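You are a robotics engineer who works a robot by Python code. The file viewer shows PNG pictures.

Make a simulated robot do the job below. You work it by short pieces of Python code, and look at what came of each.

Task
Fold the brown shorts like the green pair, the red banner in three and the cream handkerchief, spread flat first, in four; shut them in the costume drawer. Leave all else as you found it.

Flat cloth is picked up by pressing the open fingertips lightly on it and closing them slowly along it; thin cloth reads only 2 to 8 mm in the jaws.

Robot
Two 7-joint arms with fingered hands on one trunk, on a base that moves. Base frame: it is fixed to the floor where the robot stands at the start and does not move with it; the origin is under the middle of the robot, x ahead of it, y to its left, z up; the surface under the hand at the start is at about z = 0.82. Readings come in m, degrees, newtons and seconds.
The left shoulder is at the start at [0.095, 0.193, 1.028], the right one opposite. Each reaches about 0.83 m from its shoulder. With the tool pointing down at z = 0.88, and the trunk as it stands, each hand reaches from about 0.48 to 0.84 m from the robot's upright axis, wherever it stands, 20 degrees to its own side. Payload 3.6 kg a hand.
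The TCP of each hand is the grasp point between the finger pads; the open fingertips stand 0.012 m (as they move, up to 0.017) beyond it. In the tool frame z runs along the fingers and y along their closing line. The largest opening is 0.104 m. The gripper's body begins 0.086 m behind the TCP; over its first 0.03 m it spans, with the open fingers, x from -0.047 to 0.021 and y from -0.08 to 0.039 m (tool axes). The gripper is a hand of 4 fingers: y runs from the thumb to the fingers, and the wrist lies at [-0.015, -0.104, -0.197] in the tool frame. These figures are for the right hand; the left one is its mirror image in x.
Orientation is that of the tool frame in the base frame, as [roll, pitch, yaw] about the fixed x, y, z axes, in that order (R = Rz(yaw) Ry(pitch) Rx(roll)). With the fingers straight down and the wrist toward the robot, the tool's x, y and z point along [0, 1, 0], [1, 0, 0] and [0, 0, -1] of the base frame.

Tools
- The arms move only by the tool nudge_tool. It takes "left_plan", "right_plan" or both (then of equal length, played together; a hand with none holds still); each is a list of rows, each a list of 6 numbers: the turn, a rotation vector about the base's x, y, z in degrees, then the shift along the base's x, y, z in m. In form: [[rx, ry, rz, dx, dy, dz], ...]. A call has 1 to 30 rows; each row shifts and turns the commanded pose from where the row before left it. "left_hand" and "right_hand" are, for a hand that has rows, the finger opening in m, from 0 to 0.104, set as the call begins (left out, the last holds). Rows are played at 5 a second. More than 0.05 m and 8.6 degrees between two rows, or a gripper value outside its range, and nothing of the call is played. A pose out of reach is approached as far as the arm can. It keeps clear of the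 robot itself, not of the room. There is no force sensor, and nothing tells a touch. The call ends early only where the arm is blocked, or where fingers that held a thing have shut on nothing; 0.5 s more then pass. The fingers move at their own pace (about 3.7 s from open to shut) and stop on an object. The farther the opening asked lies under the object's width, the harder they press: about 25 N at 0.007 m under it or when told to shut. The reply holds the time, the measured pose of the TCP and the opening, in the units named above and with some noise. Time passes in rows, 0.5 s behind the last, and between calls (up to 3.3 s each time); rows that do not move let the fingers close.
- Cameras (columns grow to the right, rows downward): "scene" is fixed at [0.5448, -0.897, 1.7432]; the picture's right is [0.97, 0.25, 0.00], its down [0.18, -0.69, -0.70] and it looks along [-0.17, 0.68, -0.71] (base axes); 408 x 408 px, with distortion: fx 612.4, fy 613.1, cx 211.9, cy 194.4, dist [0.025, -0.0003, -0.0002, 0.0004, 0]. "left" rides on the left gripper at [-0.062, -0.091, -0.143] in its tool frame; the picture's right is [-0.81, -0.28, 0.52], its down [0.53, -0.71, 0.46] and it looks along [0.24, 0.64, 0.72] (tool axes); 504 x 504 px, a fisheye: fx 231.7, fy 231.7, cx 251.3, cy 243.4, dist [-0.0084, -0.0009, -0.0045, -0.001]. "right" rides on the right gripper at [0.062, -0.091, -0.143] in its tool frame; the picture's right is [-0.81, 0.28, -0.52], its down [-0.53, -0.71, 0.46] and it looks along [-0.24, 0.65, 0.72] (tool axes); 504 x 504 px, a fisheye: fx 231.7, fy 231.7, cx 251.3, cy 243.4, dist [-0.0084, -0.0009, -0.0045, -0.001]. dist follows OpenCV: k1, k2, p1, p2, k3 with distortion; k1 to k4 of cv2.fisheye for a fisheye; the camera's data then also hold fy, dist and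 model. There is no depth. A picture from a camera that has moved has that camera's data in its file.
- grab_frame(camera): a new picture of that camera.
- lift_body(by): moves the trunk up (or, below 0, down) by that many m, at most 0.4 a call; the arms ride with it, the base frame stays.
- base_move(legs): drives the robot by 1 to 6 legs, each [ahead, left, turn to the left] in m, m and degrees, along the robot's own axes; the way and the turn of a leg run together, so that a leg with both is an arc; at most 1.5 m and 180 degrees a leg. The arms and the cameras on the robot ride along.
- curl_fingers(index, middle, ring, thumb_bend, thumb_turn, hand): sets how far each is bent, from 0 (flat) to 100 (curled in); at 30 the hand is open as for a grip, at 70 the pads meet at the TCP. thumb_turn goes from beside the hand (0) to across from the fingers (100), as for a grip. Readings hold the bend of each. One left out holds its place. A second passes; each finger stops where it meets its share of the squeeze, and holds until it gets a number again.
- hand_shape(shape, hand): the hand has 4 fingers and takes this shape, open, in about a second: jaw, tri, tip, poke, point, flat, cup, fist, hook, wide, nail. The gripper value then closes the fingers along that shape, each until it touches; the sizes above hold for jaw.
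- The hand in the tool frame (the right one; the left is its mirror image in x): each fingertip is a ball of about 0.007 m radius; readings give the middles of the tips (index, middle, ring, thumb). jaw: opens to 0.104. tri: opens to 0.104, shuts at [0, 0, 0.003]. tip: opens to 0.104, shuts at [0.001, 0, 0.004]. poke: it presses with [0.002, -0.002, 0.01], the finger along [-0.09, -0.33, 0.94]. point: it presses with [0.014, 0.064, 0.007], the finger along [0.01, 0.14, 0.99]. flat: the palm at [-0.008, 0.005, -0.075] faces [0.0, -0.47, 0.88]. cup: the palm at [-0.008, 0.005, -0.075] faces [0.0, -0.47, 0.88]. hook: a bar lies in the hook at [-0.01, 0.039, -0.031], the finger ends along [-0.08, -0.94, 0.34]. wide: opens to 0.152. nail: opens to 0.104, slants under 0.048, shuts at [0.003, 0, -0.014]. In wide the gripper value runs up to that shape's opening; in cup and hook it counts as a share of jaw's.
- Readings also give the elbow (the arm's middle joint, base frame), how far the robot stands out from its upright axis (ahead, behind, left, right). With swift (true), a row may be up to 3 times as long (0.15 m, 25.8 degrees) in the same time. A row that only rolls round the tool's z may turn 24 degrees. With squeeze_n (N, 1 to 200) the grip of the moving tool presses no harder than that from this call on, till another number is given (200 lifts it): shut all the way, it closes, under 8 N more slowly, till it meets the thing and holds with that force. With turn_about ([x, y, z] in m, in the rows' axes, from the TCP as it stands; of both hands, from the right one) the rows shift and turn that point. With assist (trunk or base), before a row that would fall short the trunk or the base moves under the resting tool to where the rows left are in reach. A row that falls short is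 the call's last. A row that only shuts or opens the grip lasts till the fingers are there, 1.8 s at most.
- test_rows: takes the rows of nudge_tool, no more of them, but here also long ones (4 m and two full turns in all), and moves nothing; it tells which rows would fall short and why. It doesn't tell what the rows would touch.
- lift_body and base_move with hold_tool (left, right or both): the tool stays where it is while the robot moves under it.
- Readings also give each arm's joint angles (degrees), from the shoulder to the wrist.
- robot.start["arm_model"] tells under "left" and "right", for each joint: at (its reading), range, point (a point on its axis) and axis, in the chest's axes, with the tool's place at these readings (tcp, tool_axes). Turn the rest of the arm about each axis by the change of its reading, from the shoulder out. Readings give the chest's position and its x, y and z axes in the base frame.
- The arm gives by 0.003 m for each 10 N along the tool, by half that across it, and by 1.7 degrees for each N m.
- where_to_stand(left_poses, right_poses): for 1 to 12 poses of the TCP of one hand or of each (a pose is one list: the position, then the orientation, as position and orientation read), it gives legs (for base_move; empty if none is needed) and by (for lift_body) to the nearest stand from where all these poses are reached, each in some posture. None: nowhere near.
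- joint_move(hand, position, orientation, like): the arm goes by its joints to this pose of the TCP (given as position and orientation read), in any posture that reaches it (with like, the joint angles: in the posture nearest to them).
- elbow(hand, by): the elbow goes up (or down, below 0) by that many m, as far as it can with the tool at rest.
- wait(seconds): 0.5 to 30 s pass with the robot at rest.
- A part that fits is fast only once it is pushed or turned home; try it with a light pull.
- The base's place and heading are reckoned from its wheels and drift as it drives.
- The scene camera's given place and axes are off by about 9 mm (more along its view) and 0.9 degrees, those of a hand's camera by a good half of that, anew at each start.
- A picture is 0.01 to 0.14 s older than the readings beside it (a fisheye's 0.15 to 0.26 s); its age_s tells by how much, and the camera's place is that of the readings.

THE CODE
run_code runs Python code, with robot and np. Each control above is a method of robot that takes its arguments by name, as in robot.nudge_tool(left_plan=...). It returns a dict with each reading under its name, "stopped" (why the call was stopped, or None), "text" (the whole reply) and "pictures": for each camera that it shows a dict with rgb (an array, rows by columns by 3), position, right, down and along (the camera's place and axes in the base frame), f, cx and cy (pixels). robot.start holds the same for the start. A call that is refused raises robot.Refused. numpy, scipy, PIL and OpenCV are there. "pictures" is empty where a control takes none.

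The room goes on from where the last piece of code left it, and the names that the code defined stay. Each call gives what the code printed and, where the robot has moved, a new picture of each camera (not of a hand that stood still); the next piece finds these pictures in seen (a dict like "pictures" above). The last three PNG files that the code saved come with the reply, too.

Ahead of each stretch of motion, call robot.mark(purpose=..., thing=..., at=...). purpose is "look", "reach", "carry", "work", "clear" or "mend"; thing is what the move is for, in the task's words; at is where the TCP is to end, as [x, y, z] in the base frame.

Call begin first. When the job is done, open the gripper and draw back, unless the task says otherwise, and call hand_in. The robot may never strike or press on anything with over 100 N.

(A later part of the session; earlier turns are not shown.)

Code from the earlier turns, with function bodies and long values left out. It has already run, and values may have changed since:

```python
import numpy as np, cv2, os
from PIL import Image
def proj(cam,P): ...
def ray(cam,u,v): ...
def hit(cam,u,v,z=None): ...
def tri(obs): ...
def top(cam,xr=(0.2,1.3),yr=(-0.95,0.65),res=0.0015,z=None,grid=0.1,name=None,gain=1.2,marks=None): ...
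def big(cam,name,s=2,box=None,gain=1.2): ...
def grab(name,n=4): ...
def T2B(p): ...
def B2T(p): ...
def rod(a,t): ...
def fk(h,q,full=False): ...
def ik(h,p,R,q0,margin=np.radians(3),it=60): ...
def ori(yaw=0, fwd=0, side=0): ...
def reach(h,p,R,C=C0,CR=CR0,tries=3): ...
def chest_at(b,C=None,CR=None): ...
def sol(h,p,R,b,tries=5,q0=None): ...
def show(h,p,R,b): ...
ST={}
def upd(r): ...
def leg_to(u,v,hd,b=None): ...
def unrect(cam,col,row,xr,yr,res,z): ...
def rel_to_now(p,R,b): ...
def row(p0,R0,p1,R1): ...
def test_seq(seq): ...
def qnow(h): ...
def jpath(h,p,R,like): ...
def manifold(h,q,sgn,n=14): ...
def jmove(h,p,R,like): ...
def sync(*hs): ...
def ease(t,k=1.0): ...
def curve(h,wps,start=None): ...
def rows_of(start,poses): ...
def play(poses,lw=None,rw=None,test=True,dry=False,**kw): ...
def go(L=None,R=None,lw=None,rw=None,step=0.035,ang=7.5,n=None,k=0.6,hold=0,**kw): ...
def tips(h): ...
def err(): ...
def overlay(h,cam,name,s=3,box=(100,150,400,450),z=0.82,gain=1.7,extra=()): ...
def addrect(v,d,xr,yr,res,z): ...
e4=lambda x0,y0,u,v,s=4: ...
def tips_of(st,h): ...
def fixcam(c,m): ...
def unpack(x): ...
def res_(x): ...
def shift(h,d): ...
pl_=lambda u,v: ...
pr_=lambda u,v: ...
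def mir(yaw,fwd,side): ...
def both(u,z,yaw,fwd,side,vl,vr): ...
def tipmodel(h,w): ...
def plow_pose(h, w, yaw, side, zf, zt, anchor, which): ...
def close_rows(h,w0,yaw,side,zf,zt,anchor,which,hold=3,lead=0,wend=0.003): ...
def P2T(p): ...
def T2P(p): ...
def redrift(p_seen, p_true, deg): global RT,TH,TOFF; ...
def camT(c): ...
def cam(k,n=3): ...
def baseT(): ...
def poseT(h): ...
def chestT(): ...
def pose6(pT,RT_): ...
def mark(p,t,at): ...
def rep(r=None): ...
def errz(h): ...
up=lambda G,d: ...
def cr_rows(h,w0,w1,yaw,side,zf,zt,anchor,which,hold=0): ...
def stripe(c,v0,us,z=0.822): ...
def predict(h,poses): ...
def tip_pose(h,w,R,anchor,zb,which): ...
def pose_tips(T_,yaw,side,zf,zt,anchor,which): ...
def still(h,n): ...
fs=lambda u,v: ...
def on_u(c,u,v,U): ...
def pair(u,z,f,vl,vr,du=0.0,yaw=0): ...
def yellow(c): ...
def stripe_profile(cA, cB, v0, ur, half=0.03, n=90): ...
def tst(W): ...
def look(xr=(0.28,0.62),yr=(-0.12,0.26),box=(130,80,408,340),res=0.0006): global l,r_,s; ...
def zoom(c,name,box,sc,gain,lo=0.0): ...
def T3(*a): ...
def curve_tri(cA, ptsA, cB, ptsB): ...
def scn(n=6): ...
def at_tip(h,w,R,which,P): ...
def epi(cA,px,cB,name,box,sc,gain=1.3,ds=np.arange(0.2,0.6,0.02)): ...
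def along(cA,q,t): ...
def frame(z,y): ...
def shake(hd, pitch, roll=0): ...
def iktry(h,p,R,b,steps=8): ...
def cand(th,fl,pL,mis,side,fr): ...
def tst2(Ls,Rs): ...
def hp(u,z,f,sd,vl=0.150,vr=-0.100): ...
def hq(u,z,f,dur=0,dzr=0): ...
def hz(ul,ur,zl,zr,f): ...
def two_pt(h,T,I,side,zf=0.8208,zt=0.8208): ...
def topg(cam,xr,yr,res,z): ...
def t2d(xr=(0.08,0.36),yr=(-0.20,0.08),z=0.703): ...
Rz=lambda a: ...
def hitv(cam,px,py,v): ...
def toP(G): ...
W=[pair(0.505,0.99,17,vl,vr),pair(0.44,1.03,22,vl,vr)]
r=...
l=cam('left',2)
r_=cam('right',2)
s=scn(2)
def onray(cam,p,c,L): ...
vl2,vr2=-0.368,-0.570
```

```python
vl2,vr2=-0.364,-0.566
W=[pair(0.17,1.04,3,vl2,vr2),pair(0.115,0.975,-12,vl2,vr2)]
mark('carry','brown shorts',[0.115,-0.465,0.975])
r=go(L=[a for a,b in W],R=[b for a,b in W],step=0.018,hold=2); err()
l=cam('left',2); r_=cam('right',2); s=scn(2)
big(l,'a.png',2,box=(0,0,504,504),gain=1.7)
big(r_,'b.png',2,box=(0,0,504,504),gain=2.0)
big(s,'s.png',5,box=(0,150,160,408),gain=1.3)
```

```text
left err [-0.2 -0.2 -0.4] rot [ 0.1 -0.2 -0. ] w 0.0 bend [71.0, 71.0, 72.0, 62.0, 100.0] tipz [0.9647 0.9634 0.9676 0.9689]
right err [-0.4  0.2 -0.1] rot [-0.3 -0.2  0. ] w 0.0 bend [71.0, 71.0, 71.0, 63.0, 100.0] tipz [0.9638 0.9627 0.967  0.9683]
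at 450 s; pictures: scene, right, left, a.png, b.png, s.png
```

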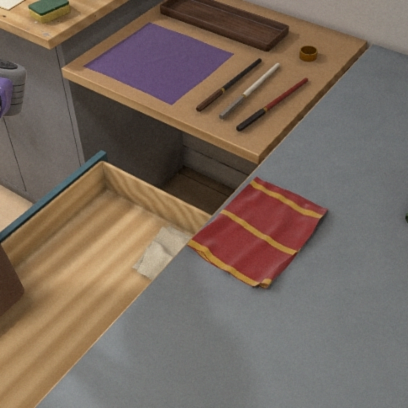

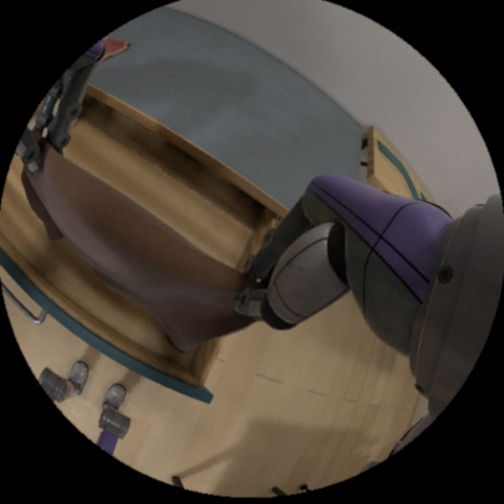

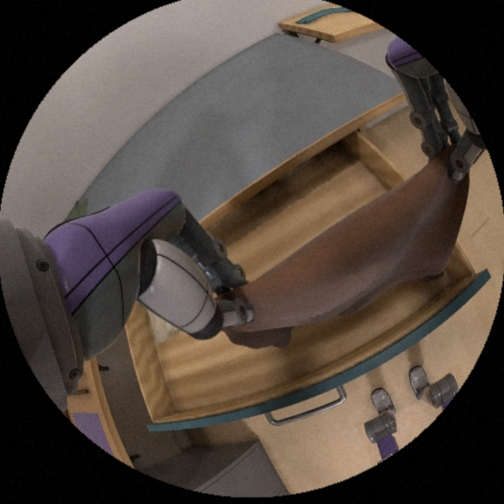

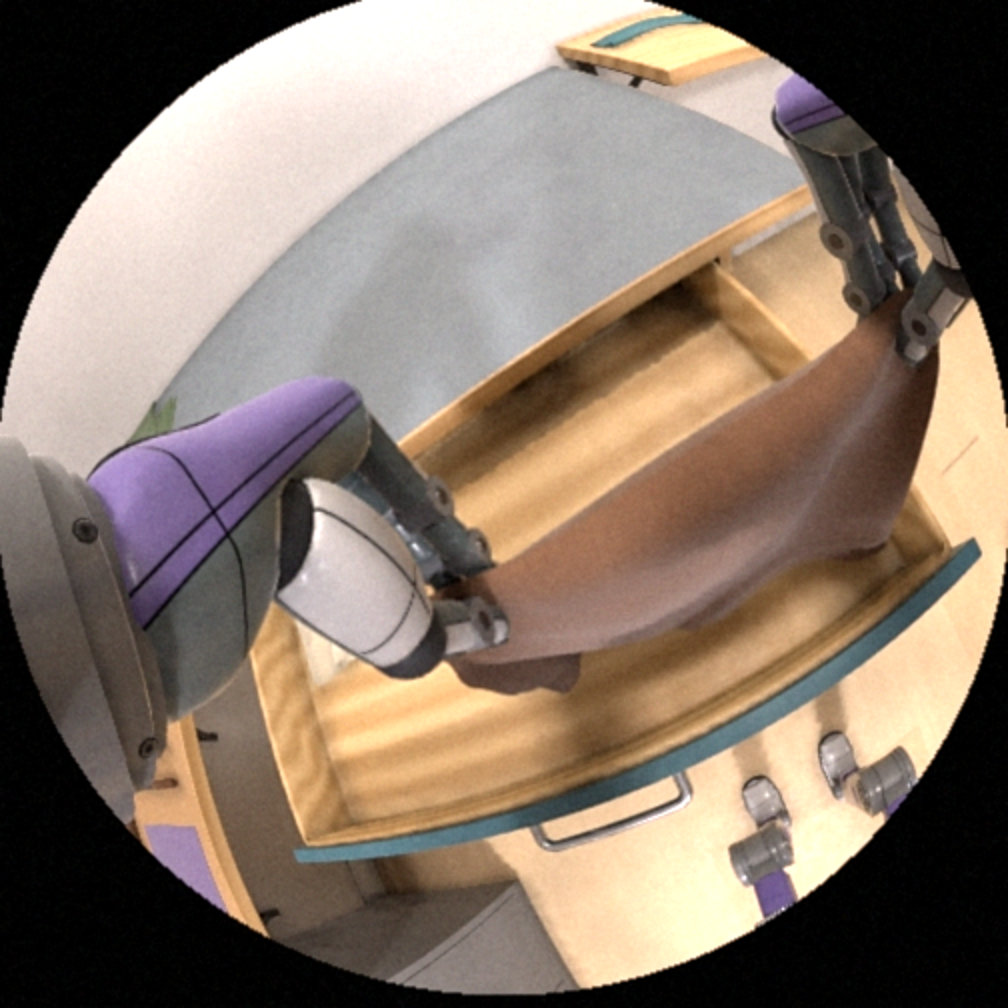

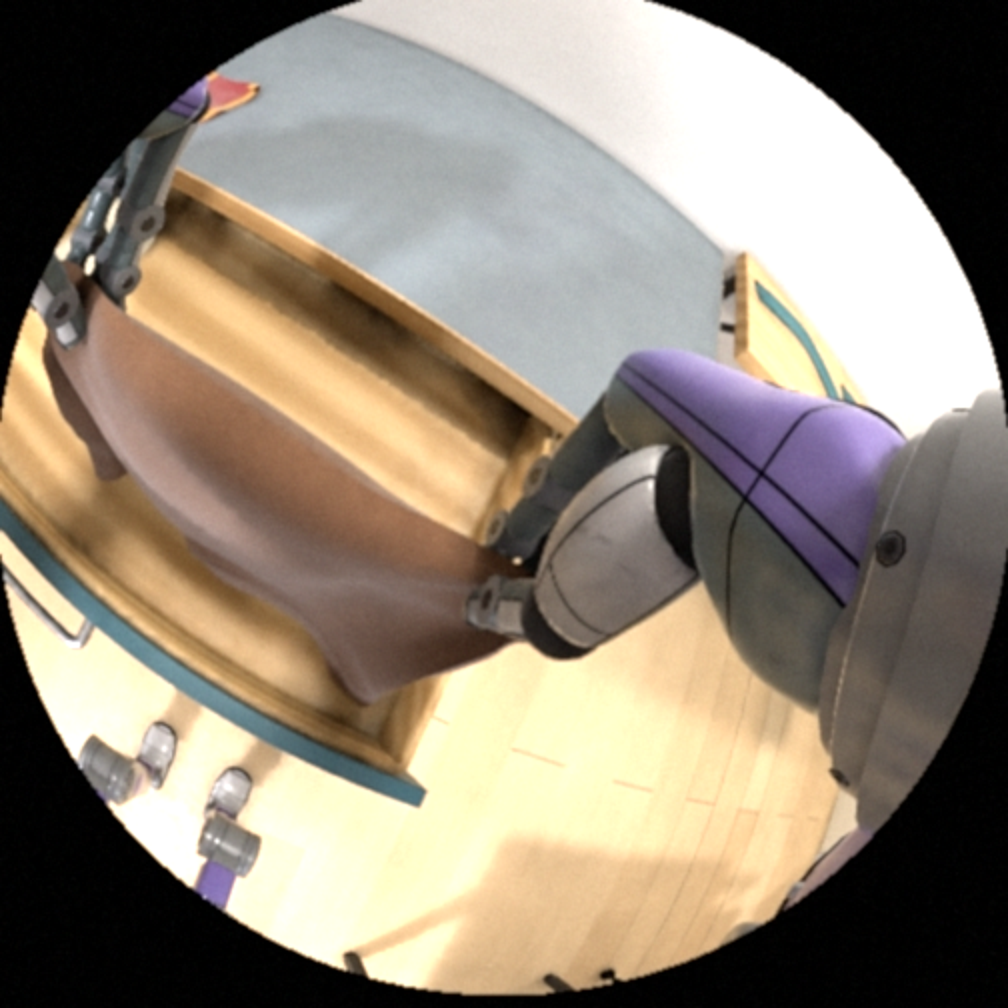

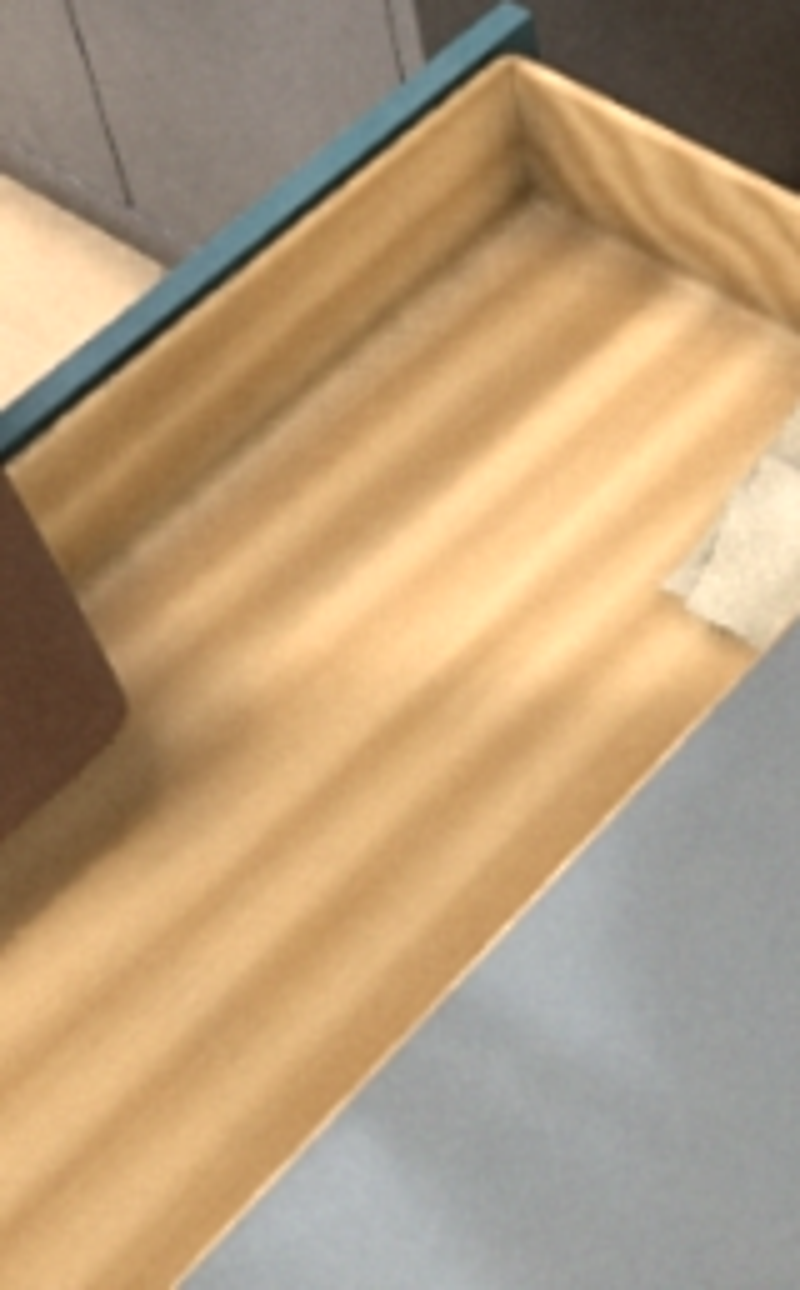

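```python
print('waist R',T3((r_,184,352),(l,441,274)))
print('waist L',T3((r_,96,274),(l,342,314)))
print('hem L',T3((r_,53,240),(l,285,346)))
print('front R corner',T3((r_,211,402),(l,490,279)))
print([np.round(hit(r_,*p,0.77),3) for p in [(203,387),(100,325),(20,266)]],[np.round(hit(l,*p,0.77),3) for p in [(473,276),(300,385),(155,423)]])
def onray(cam,p,c,L):
    zs=np.arange(0.7,0.95,0.002); P=np.array([hit(cam,*p,z) for z in zs]); d=np.hypot(P[:,0]-c[0],P[:,2]-c[1]); return P[np.argmin(abs(d-L))]
for p in [(25,291),(20,300),(0,318)]: print(np.round(onray(s,p,(0.115,0.975),0.185),3))
```

```text
waist R (array([ 0.0325, -0.5986,  0.7275]), array([0.0003, 0.0003]))
waist L (array([ 0.0702, -0.4148,  0.7684]), array([0.0016, 0.0016]))
hem L (array([ 0.0701, -0.2981,  0.7283]), array([0.0005, 0.0005]))
front R corner (array([-0.0327, -0.6722,  0.7506]), array([0.0029, 0.0029]))
[array([-0.005, -0.64 ,  0.77 ]), array([ 0.007, -0.459,  0.77 ]), array([-0.003, -0.289,  0.77 ])] [array([-0.004, -0.632,  0.77 ]), array([-0.001, -0.307,  0.77 ]), array([-0.005,  0.068,  0.77 ])]
[ 0.137 -0.296  0.792]
[ 0.145 -0.315  0.792]
[ 0.144 -0.363  0.792]
at 450 s; pictures: none, as the robot has not moved
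```

```python
l=cam('left',6); r_=cam('right',6); s=scn(6)
zoom(l,'a.png',(220,240,470,370),5,2.4,0)
zoom(r_,'b.png',(20,190,230,370),5,2.8,0)
for c,p in [(l,(342,314)),(r_,(96,274)),(l,(400,283)),(r_,(150,310))]:
    print([np.round(onray(c,p,(0.115,0.975),L),3) for L in (0.22,0.245,0.27)])
```

```text
[array([ 0.072, -0.414,  0.76 ]), array([ 0.073, -0.413,  0.734]), array([ 0.074, -0.412,  0.708])]
[array([ 0.069, -0.412,  0.76 ]), array([ 0.07 , -0.406,  0.734]), array([ 0.07 , -0.399,  0.708])]
[array([ 0.063, -0.517,  0.762]), array([ 0.064, -0.523,  0.736]), array([ 0.064, -0.529,  0.71 ])]
[array([ 0.068, -0.514,  0.76 ]), array([ 0.069, -0.515,  0.734]), array([ 0.07 , -0.515,  0.708])]
at 450 s; pictures: a.png, b.png
```

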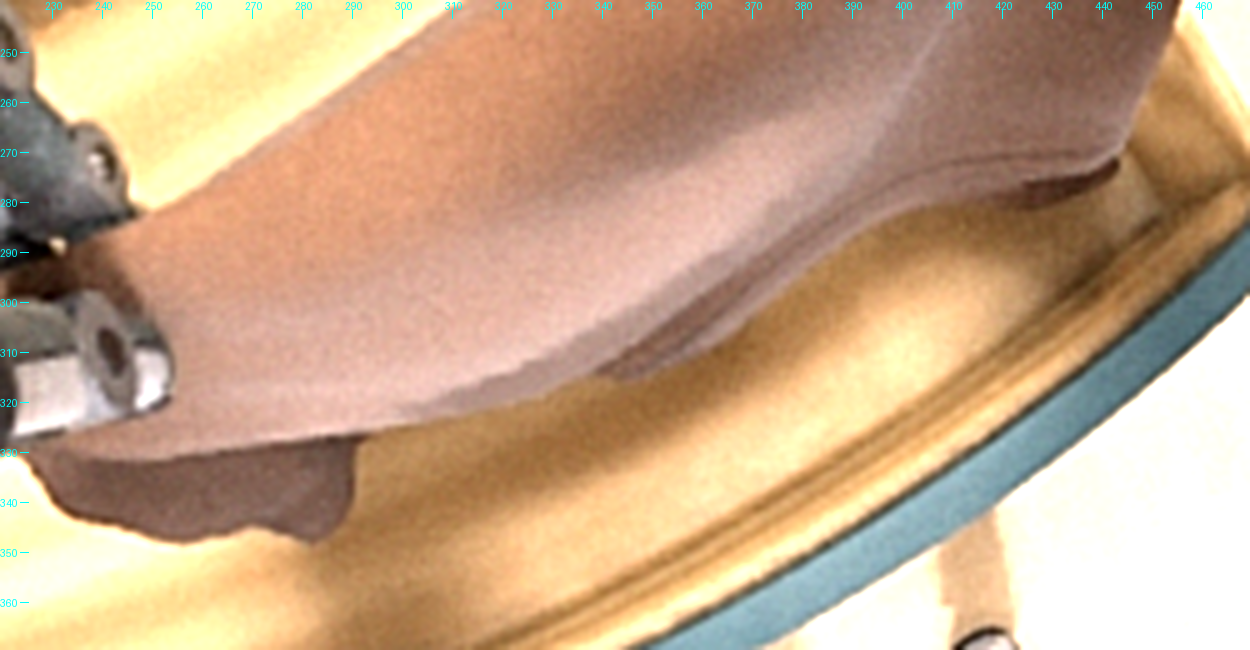

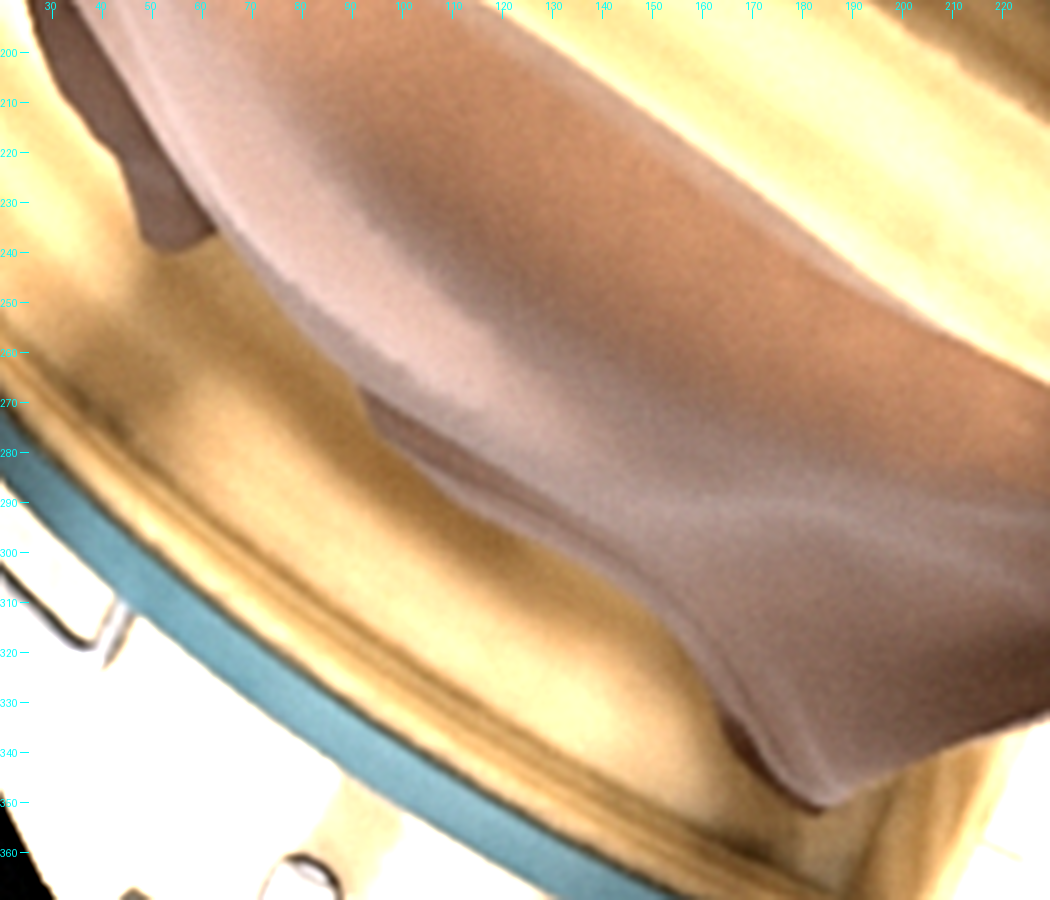

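```python
W=[pair(0.078,0.972,-14,vl2,vr2),pair(0.076,0.948,-14,vl2,vr2),pair(0.092,0.91,-14,vl2,vr2),pair(0.13,0.875,-12,vl2,vr2),pair(0.18,0.835,-6,vl2,vr2)]
W2=[pair(0.235,0.785,6,vl2,vr2),pair(0.285,0.738,20,vl2,vr2),pair(0.312,0.718,28,vl2,vr2)]
print(tst(W+W2)[:100]); print(predict('left',[a for a,b in W+W2]),predict('right',[b for a,b in W+W2]))
mark('carry','brown shorts',[0.18,-0.465,0.835])
r=go(L=[a for a,b in W],R=[b for a,b in W],step=0.015,hold=1); err()
l=cam('left',3); r_=cam('right',3); s=scn(3)
big(l,'a.png',2,box=(0,0,504,504),gain=1.7)
big(r_,'b.png',2,box=(0,0,504,504),gain=2.0)
big(s,'s.png',5,box=(0,200,160,408),gain=1.4)
```

```text
every row is in reach
(np.float64(0.793), np.float64(0.873), array([ 74.,  20., -66.,  63., -18., -39.,  82.])) (np.float64(0.793), np.float64(0.866), array([ 72.,  19., -61.,  63., -19., -37.,  78.]))
left err [-0.5 -1.1 -0.6] rot [-0.1  0.3 -0.2] w 0.0 bend [71.0, 71.0, 72.0, 62.0, 100.0] tipz [0.8245 0.8232 0.8273 0.827 ]
right err [-0.5 -0.2  0. ] rot [-0.   0.2  0.1] w 0.0 bend [70.0, 71.0, 72.0, 63.0, 100.0] tipz [0.824  0.8229 0.8271 0.8268]
at 455 s; pictures: scene, right, left, a.png, b.png, s.png
```

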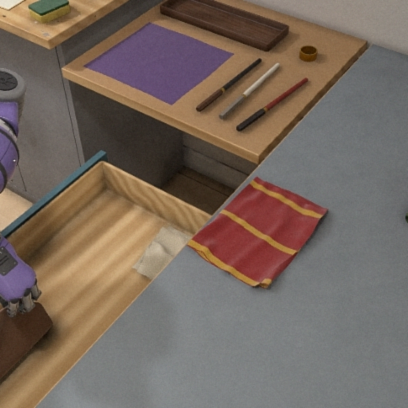

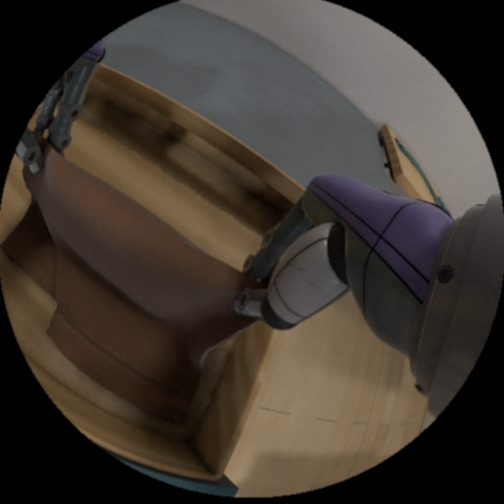

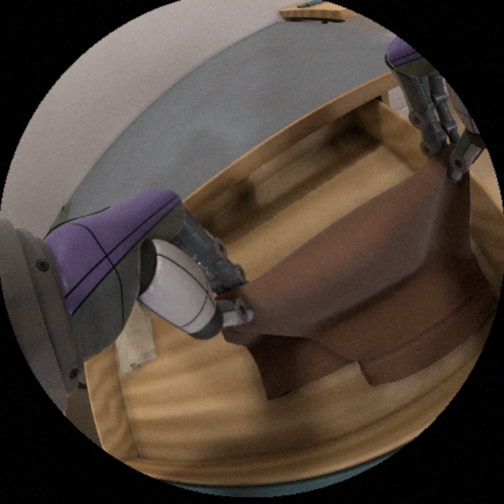

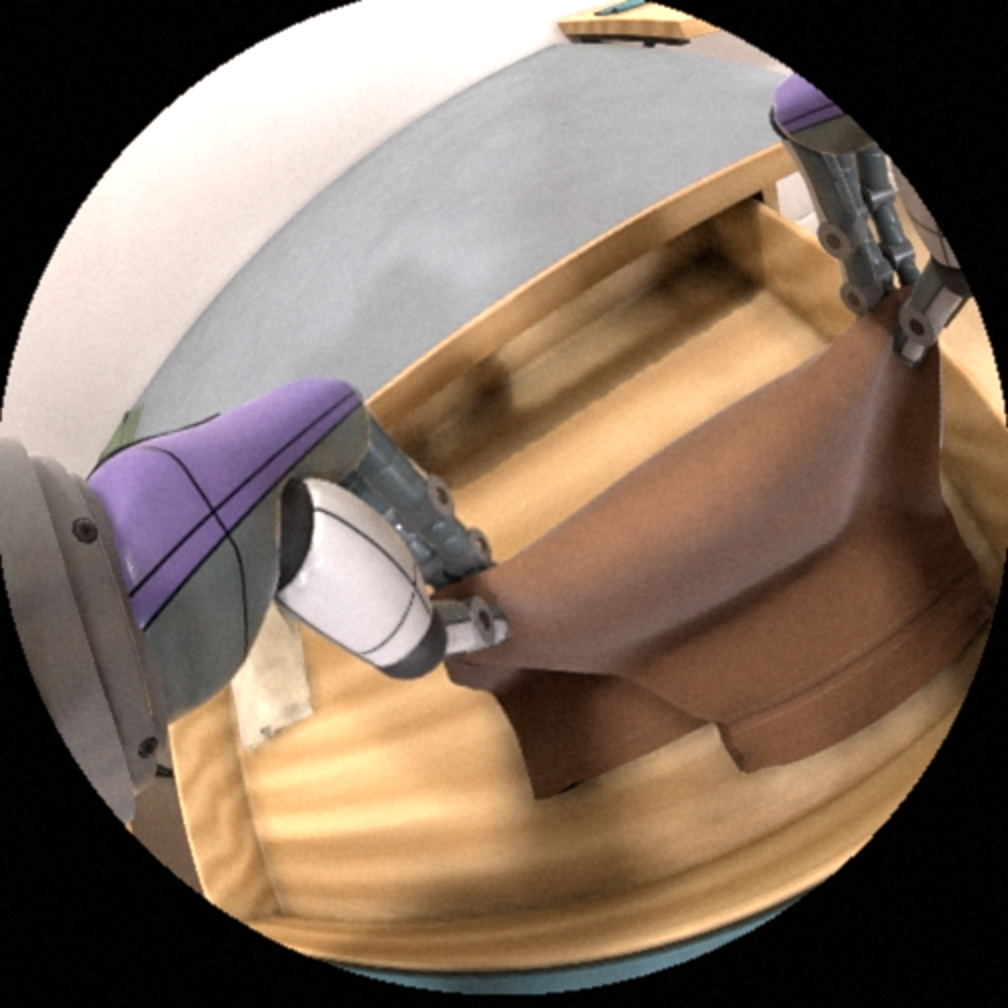

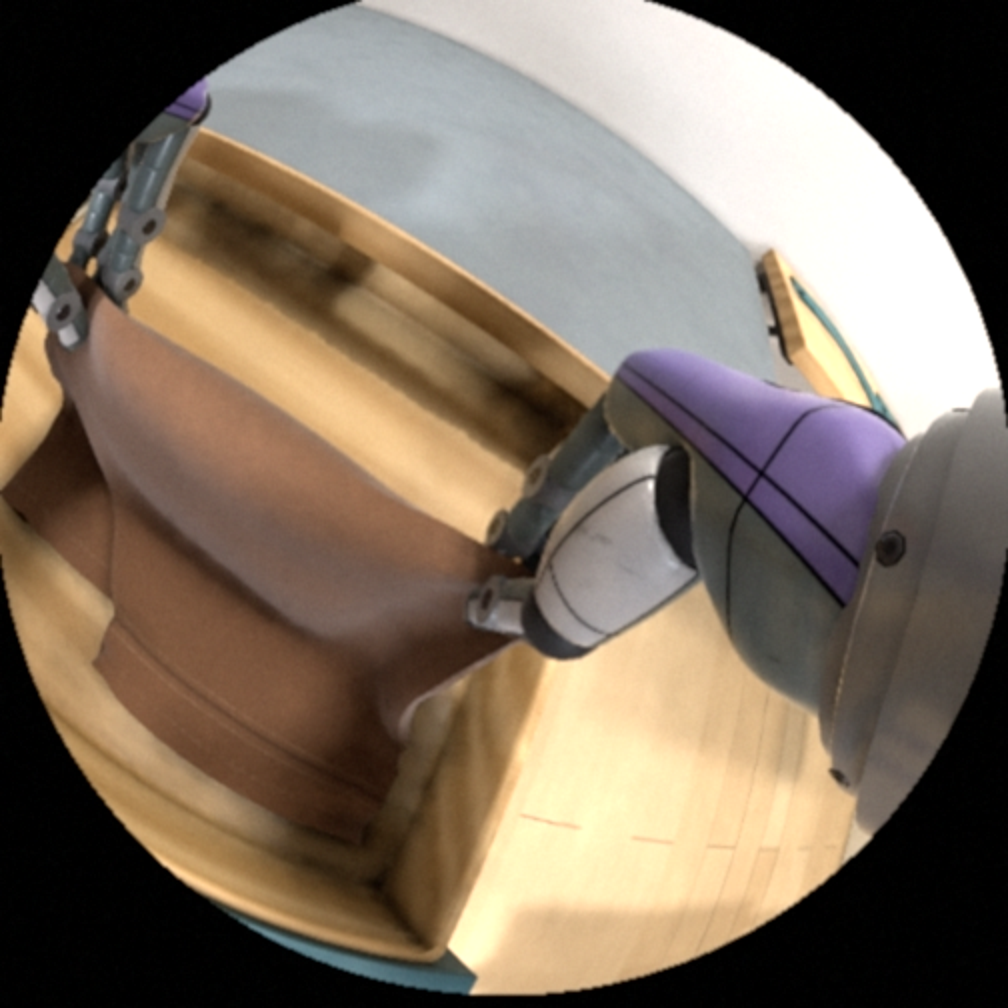

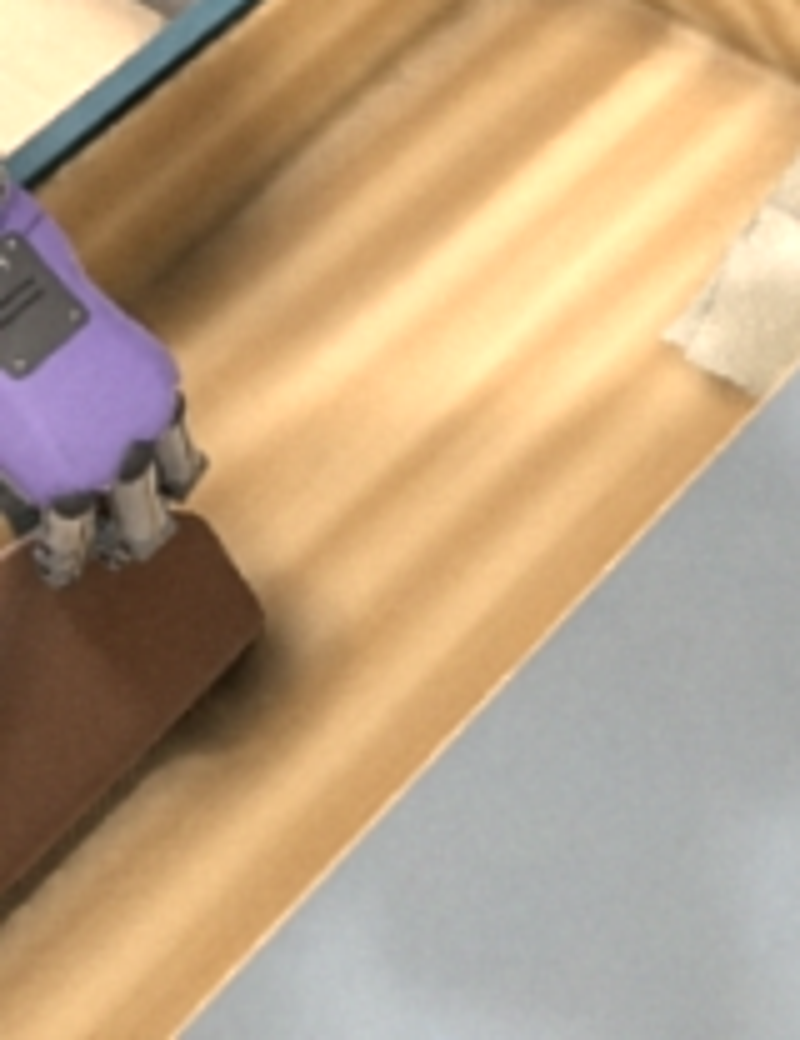

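```python
W2=[pair(0.24,0.785,6,vl2,vr2),pair(0.285,0.742,18,vl2,vr2),pair(0.308,0.722,25,vl2,vr2)]
print(predict('left',[a for a,b in W2]),predict('right',[b for a,b in W2]))
mark('carry','brown shorts',[0.308,-0.465,0.722])
r=go(L=[a for a,b in W2],R=[b for a,b in W2],step=0.015,hold=1); err()
l=cam('left',3); r_=cam('right',3); s=scn(3)
big(l,'a.png',2,box=(0,0,504,504),gain=1.7)
big(r_,'b.png',2,box=(0,0,504,504),gain=2.0)
big(s,'s.png',5,box=(0,200,160,408),gain=1.4)
```

```text
(np.float64(0.807), np.float64(0.895), array([ 81.,  22., -76.,  66.,  -9., -42.,  84.])) (np.float64(0.807), np.float64(0.883), array([ 77.,  21., -69.,  66., -10., -41.,  78.]))
left err [-1.1 -0.5  0.6] rot [ 0.1  0.5 -0.3] w 0.0 bend [70.0, 71.0, 72.0, 62.0, 100.0] tipz [0.7127 0.7118 0.7158 0.7063]
right err [-0.8  0.6  0.5] rot [-0.1  0.3  0.2] w 0.0 bend [70.0, 71.0, 71.0, 64.0, 100.0] tipz [0.7127 0.7116 0.7156 0.7064]
at 458 s; pictures: scene, right, left, a.png, b.png, s.png
```

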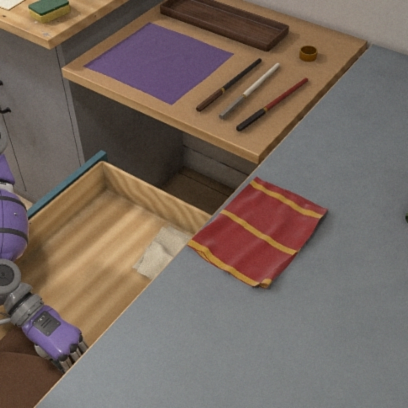

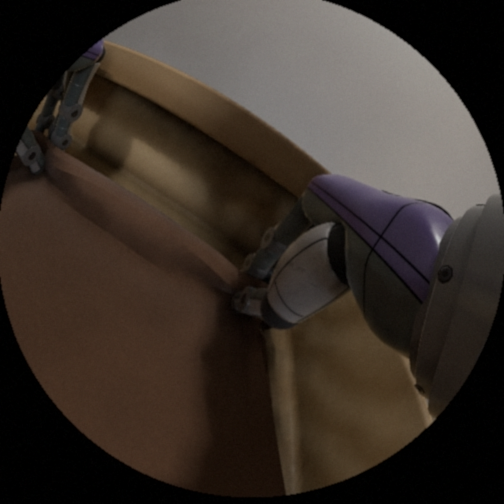

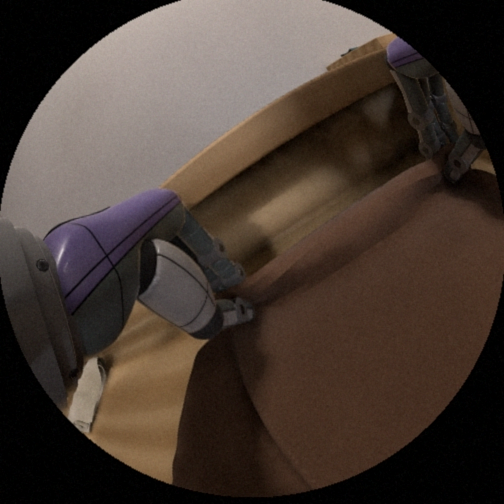

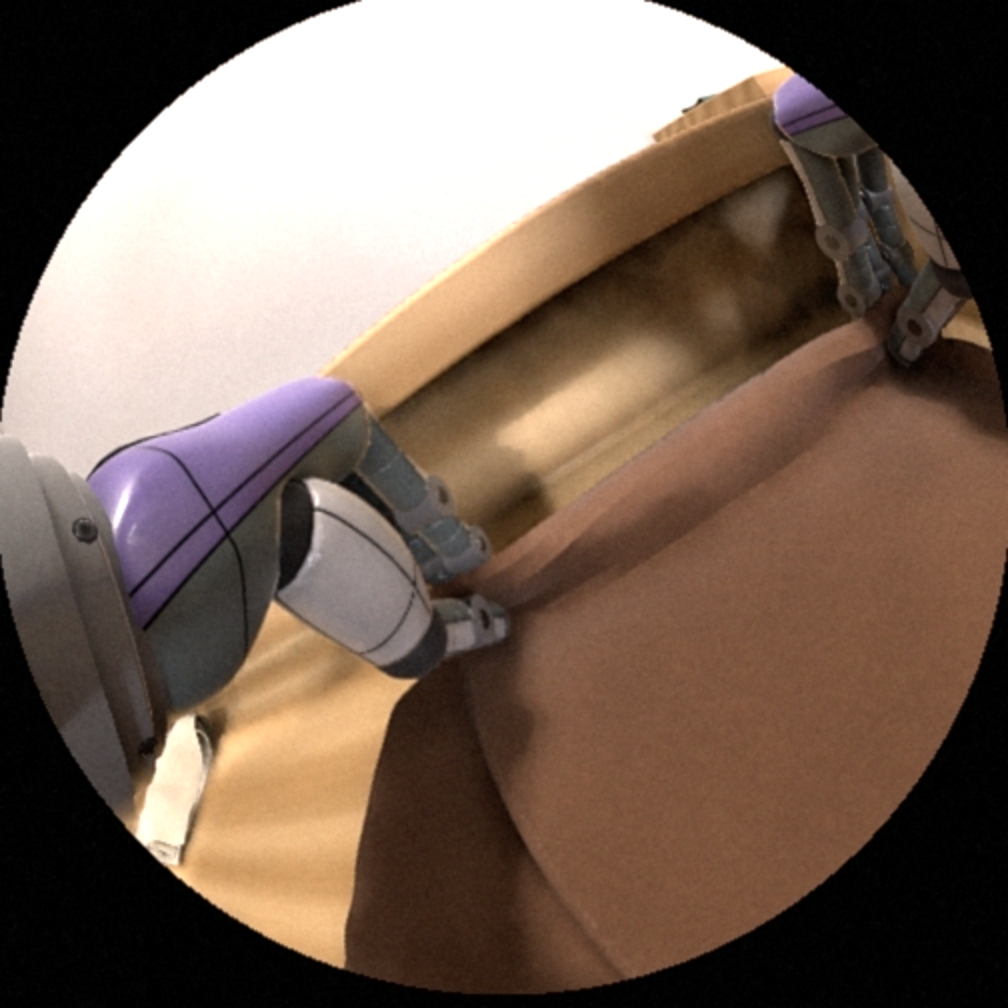

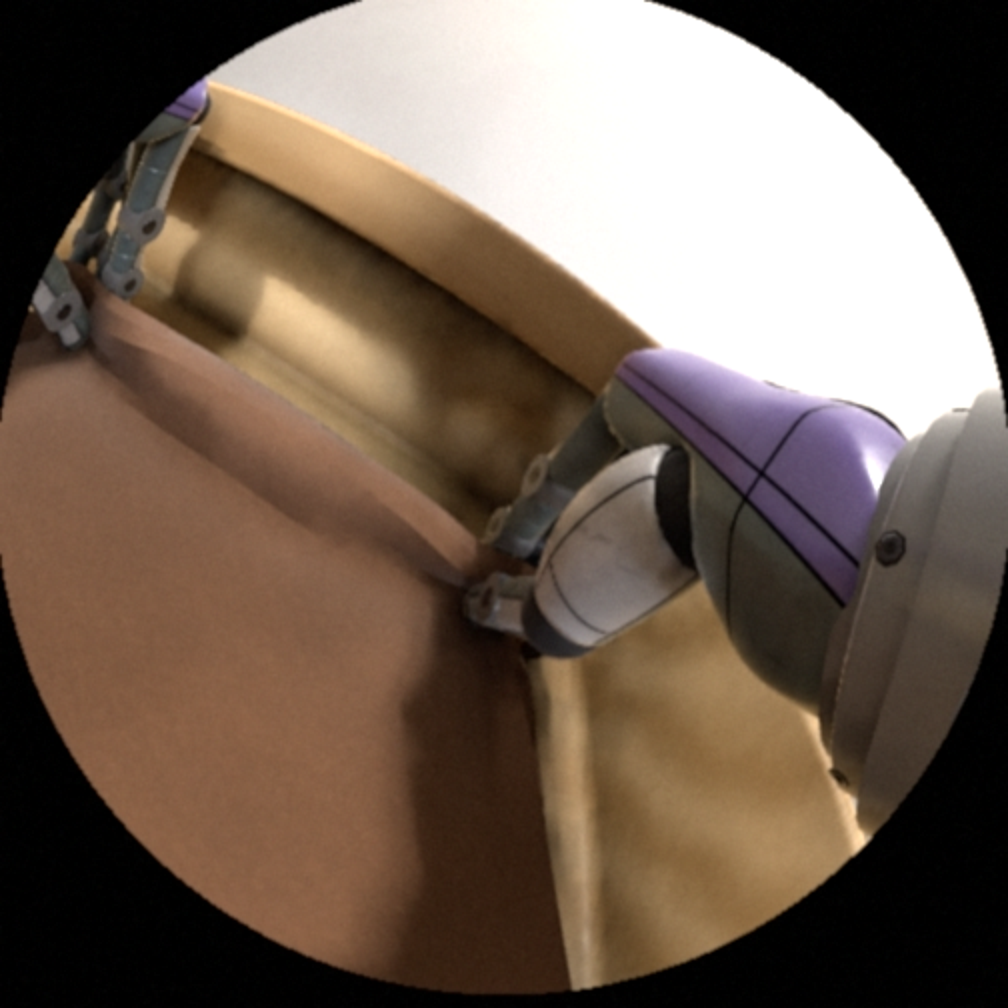

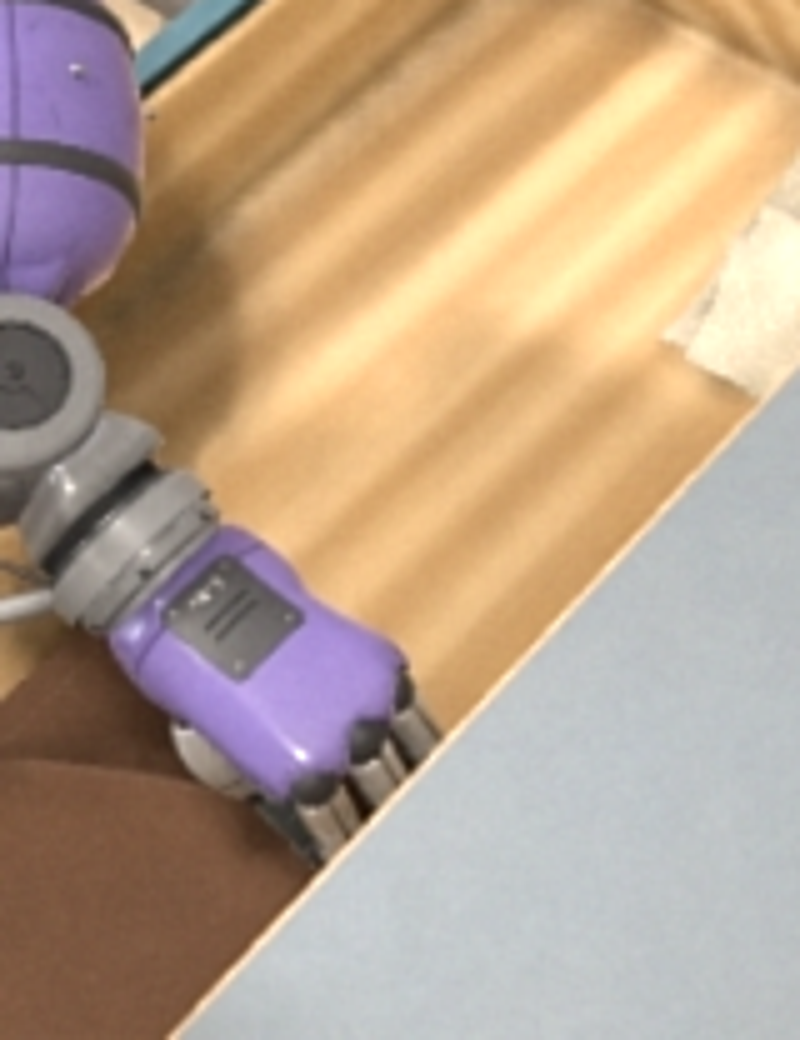

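```python
P=[(0.308,0.722,25),(0.306,0.724,25),(0.303,0.728,25),(0.299,0.733,25),(0.296,0.738,25),(0.293,0.744,26),(0.288,0.754,27),(0.279,0.77,27),(0.268,0.79,25),(0.255,0.812,22),(0.243,0.834,18),(0.234,0.853,14),(0.23,0.866,11),(0.23,0.87,10)]
W=[pair(u,z,f,vl2,vr2) for u,z,f in P]
mark('clear','brown shorts',[0.23,-0.465,0.87])
r=play({'left':[a for a,b in W],'right':[b for a,b in W]},lw=0.04,rw=0.04); err()
l=cam('left',5); r_=cam('right',5); s=scn(5)
big(l,'a.png',2,box=(0,0,504,504),gain=1.7)
big(r_,'b.png',2,box=(0,0,504,504),gain=2.0)
a=top(l,(-0.02,0.40),(-0.66,-0.24),0.0006,z=0.705,gain=1.7,grid=0.05); b=top(r_,(-0.02,0.40),(-0.66,-0.24),0.0006,z=0.705,gain=2.0,grid=0.05)
I=Image.new('RGB',(a.width*2,a.height)); I.paste(a,(0,0)); I.paste(b,(a.width,0)); I.save('t2.png')
```

```text
left err [-0.3 -0.3  0.1] rot [ 0.  -0.2  0.1] w 0.04 bend [55.0, 54.0, 55.0, 55.0, 100.0] tipz [0.8643 0.8639 0.8679 0.8557]
right err [-1.   0.1 -0.1] rot [-0.3  0.2 -0.1] w 0.0397 bend [55.0, 55.0, 55.0, 55.0, 100.0] tipz [0.863  0.863  0.8675 0.8561]
at 462 s; pictures: scene, right, left, a.png, b.png, t2.png
```

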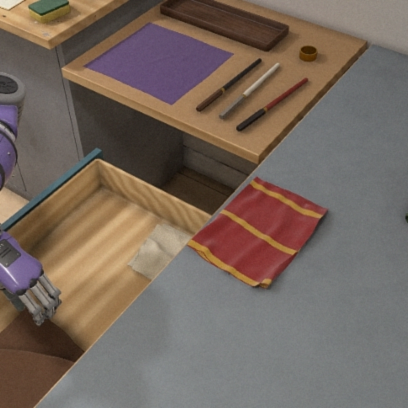

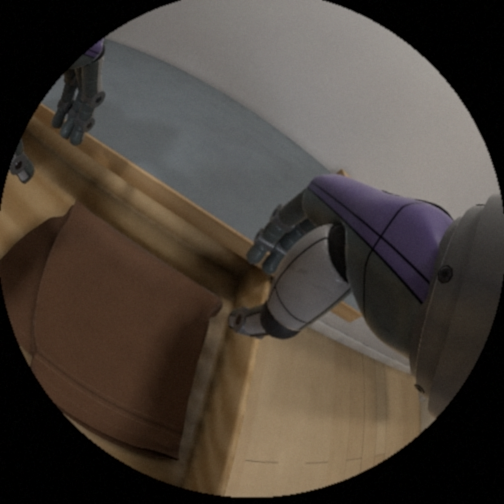

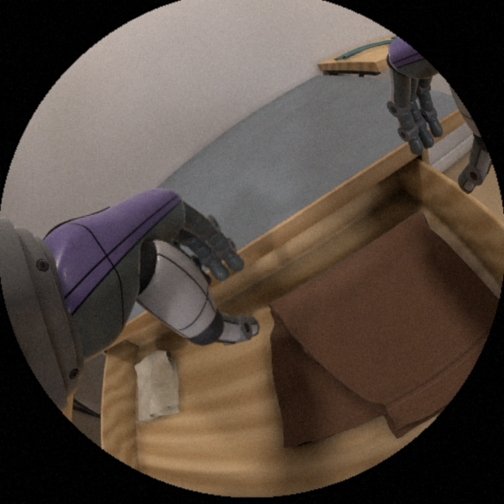

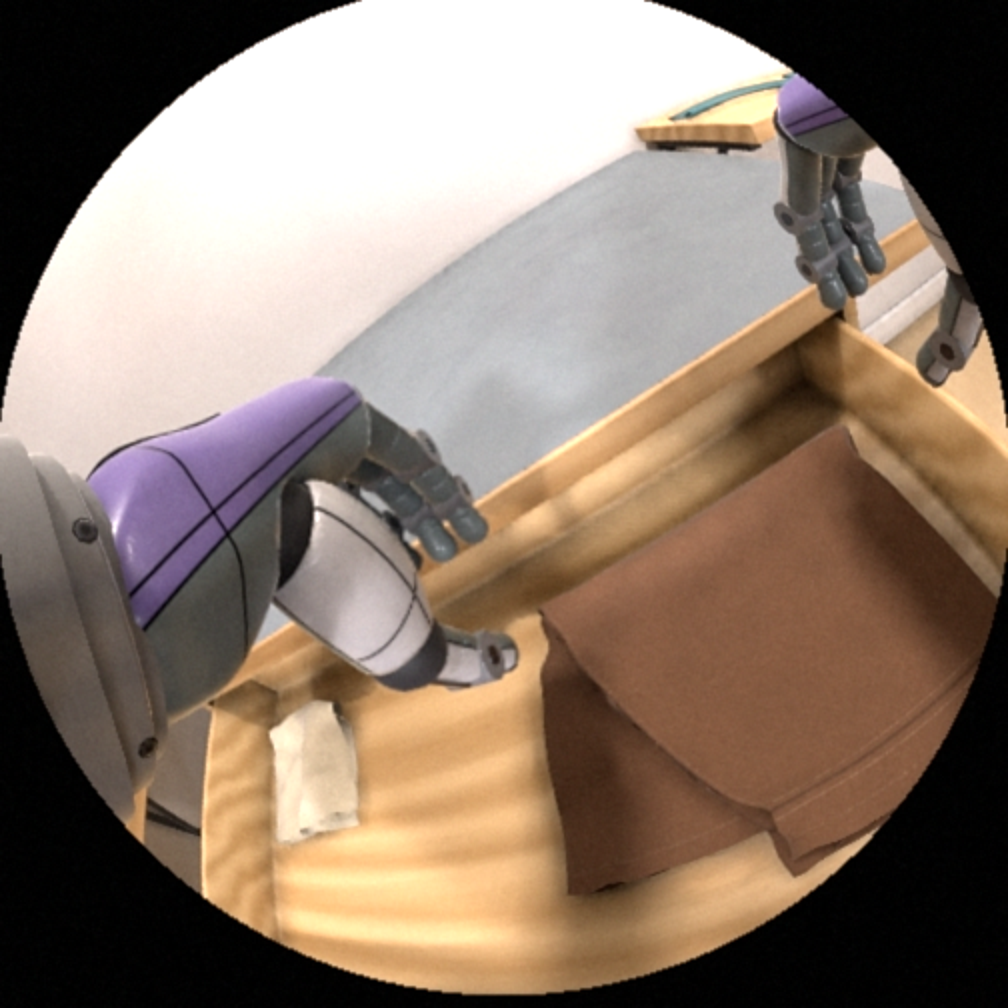

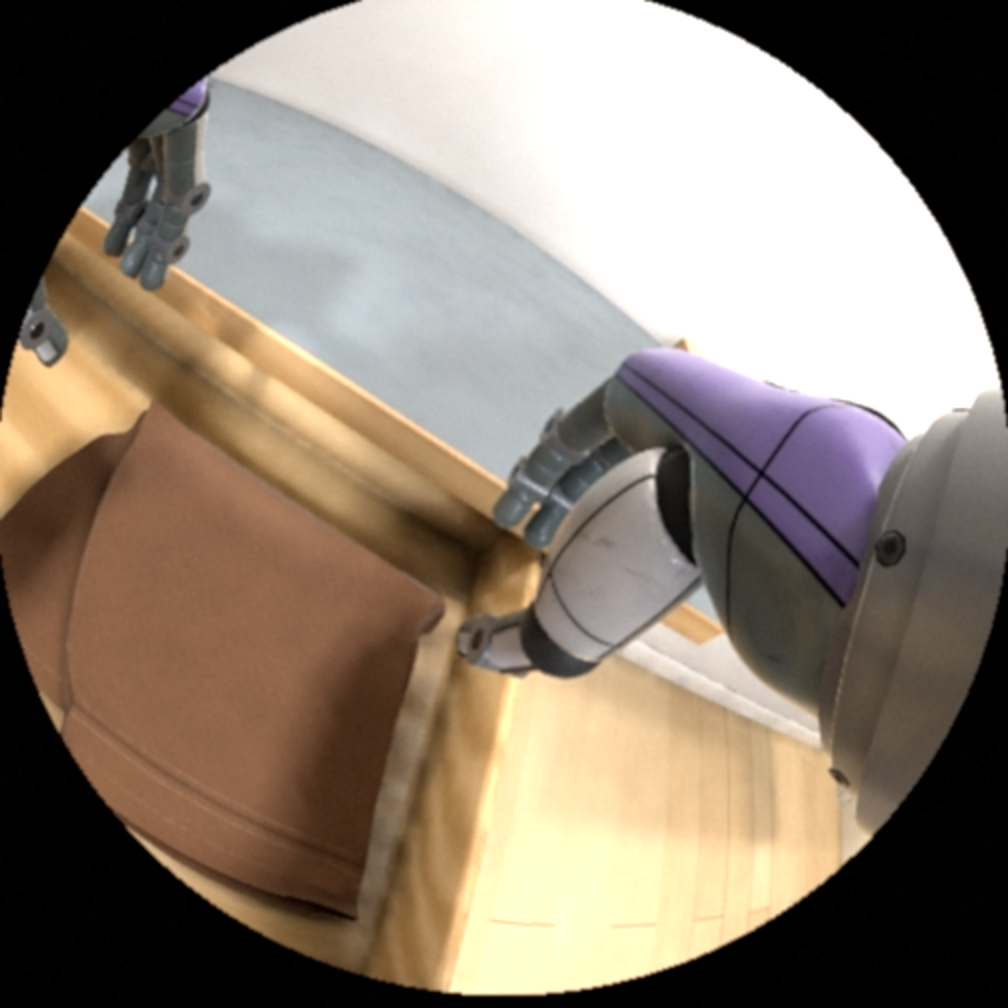

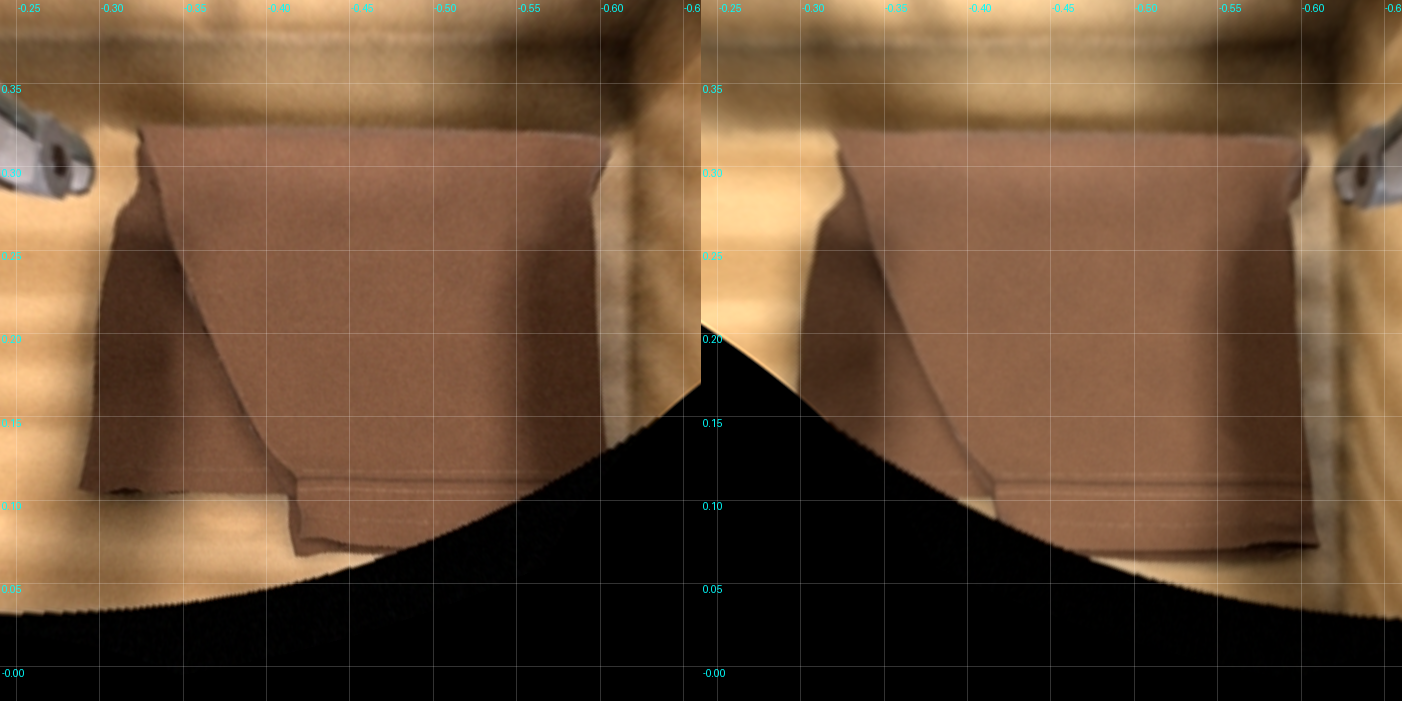

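```python
print('drawer front corner now',np.round(hit(s,98.5,158.5,0.77),3))
zoom(s,'a.png',(70,130,210,290),6,1.1,0)
top(s,(0.30,0.58),(-0.11,0.23),0.0004,z=0.826,gain=1.3,grid=0.05,name='t2.png')
bl,br=0.143,-0.022
for B in [(-0.245,-0.08,0),(-0.245,-0.08,8),(-0.235,-0.04,5)]:
    print(B,test_seq([(np.array(B),([0.49,bl,0.9],ori(-7,0,0)),([0.49,br,0.9],ori(7,0,0))),(np.array(B),([0.49,bl,0.832],ori(-7,0,0)),([0.49,br,0.832],ori(7,0,0)))])[:420].split('left fingertips')[0])
```

```text
drawer front corner now [-0.018  0.082  0.77 ]
(-0.245, -0.08, 0) right hand would fall short: row 2 (row 2: the arm is stretched; short by 0.022 m and 0.0 degrees; the last pose is in reach with the trunk moved by -0.05 m; with assist the robot looks for a place from which the rows are in reach)

(-0.245, -0.08, 8) every row is in reach

(-0.235, -0.04, 5) every row is in reach
at 462 s; pictures: scene, a.png, t2.png
```

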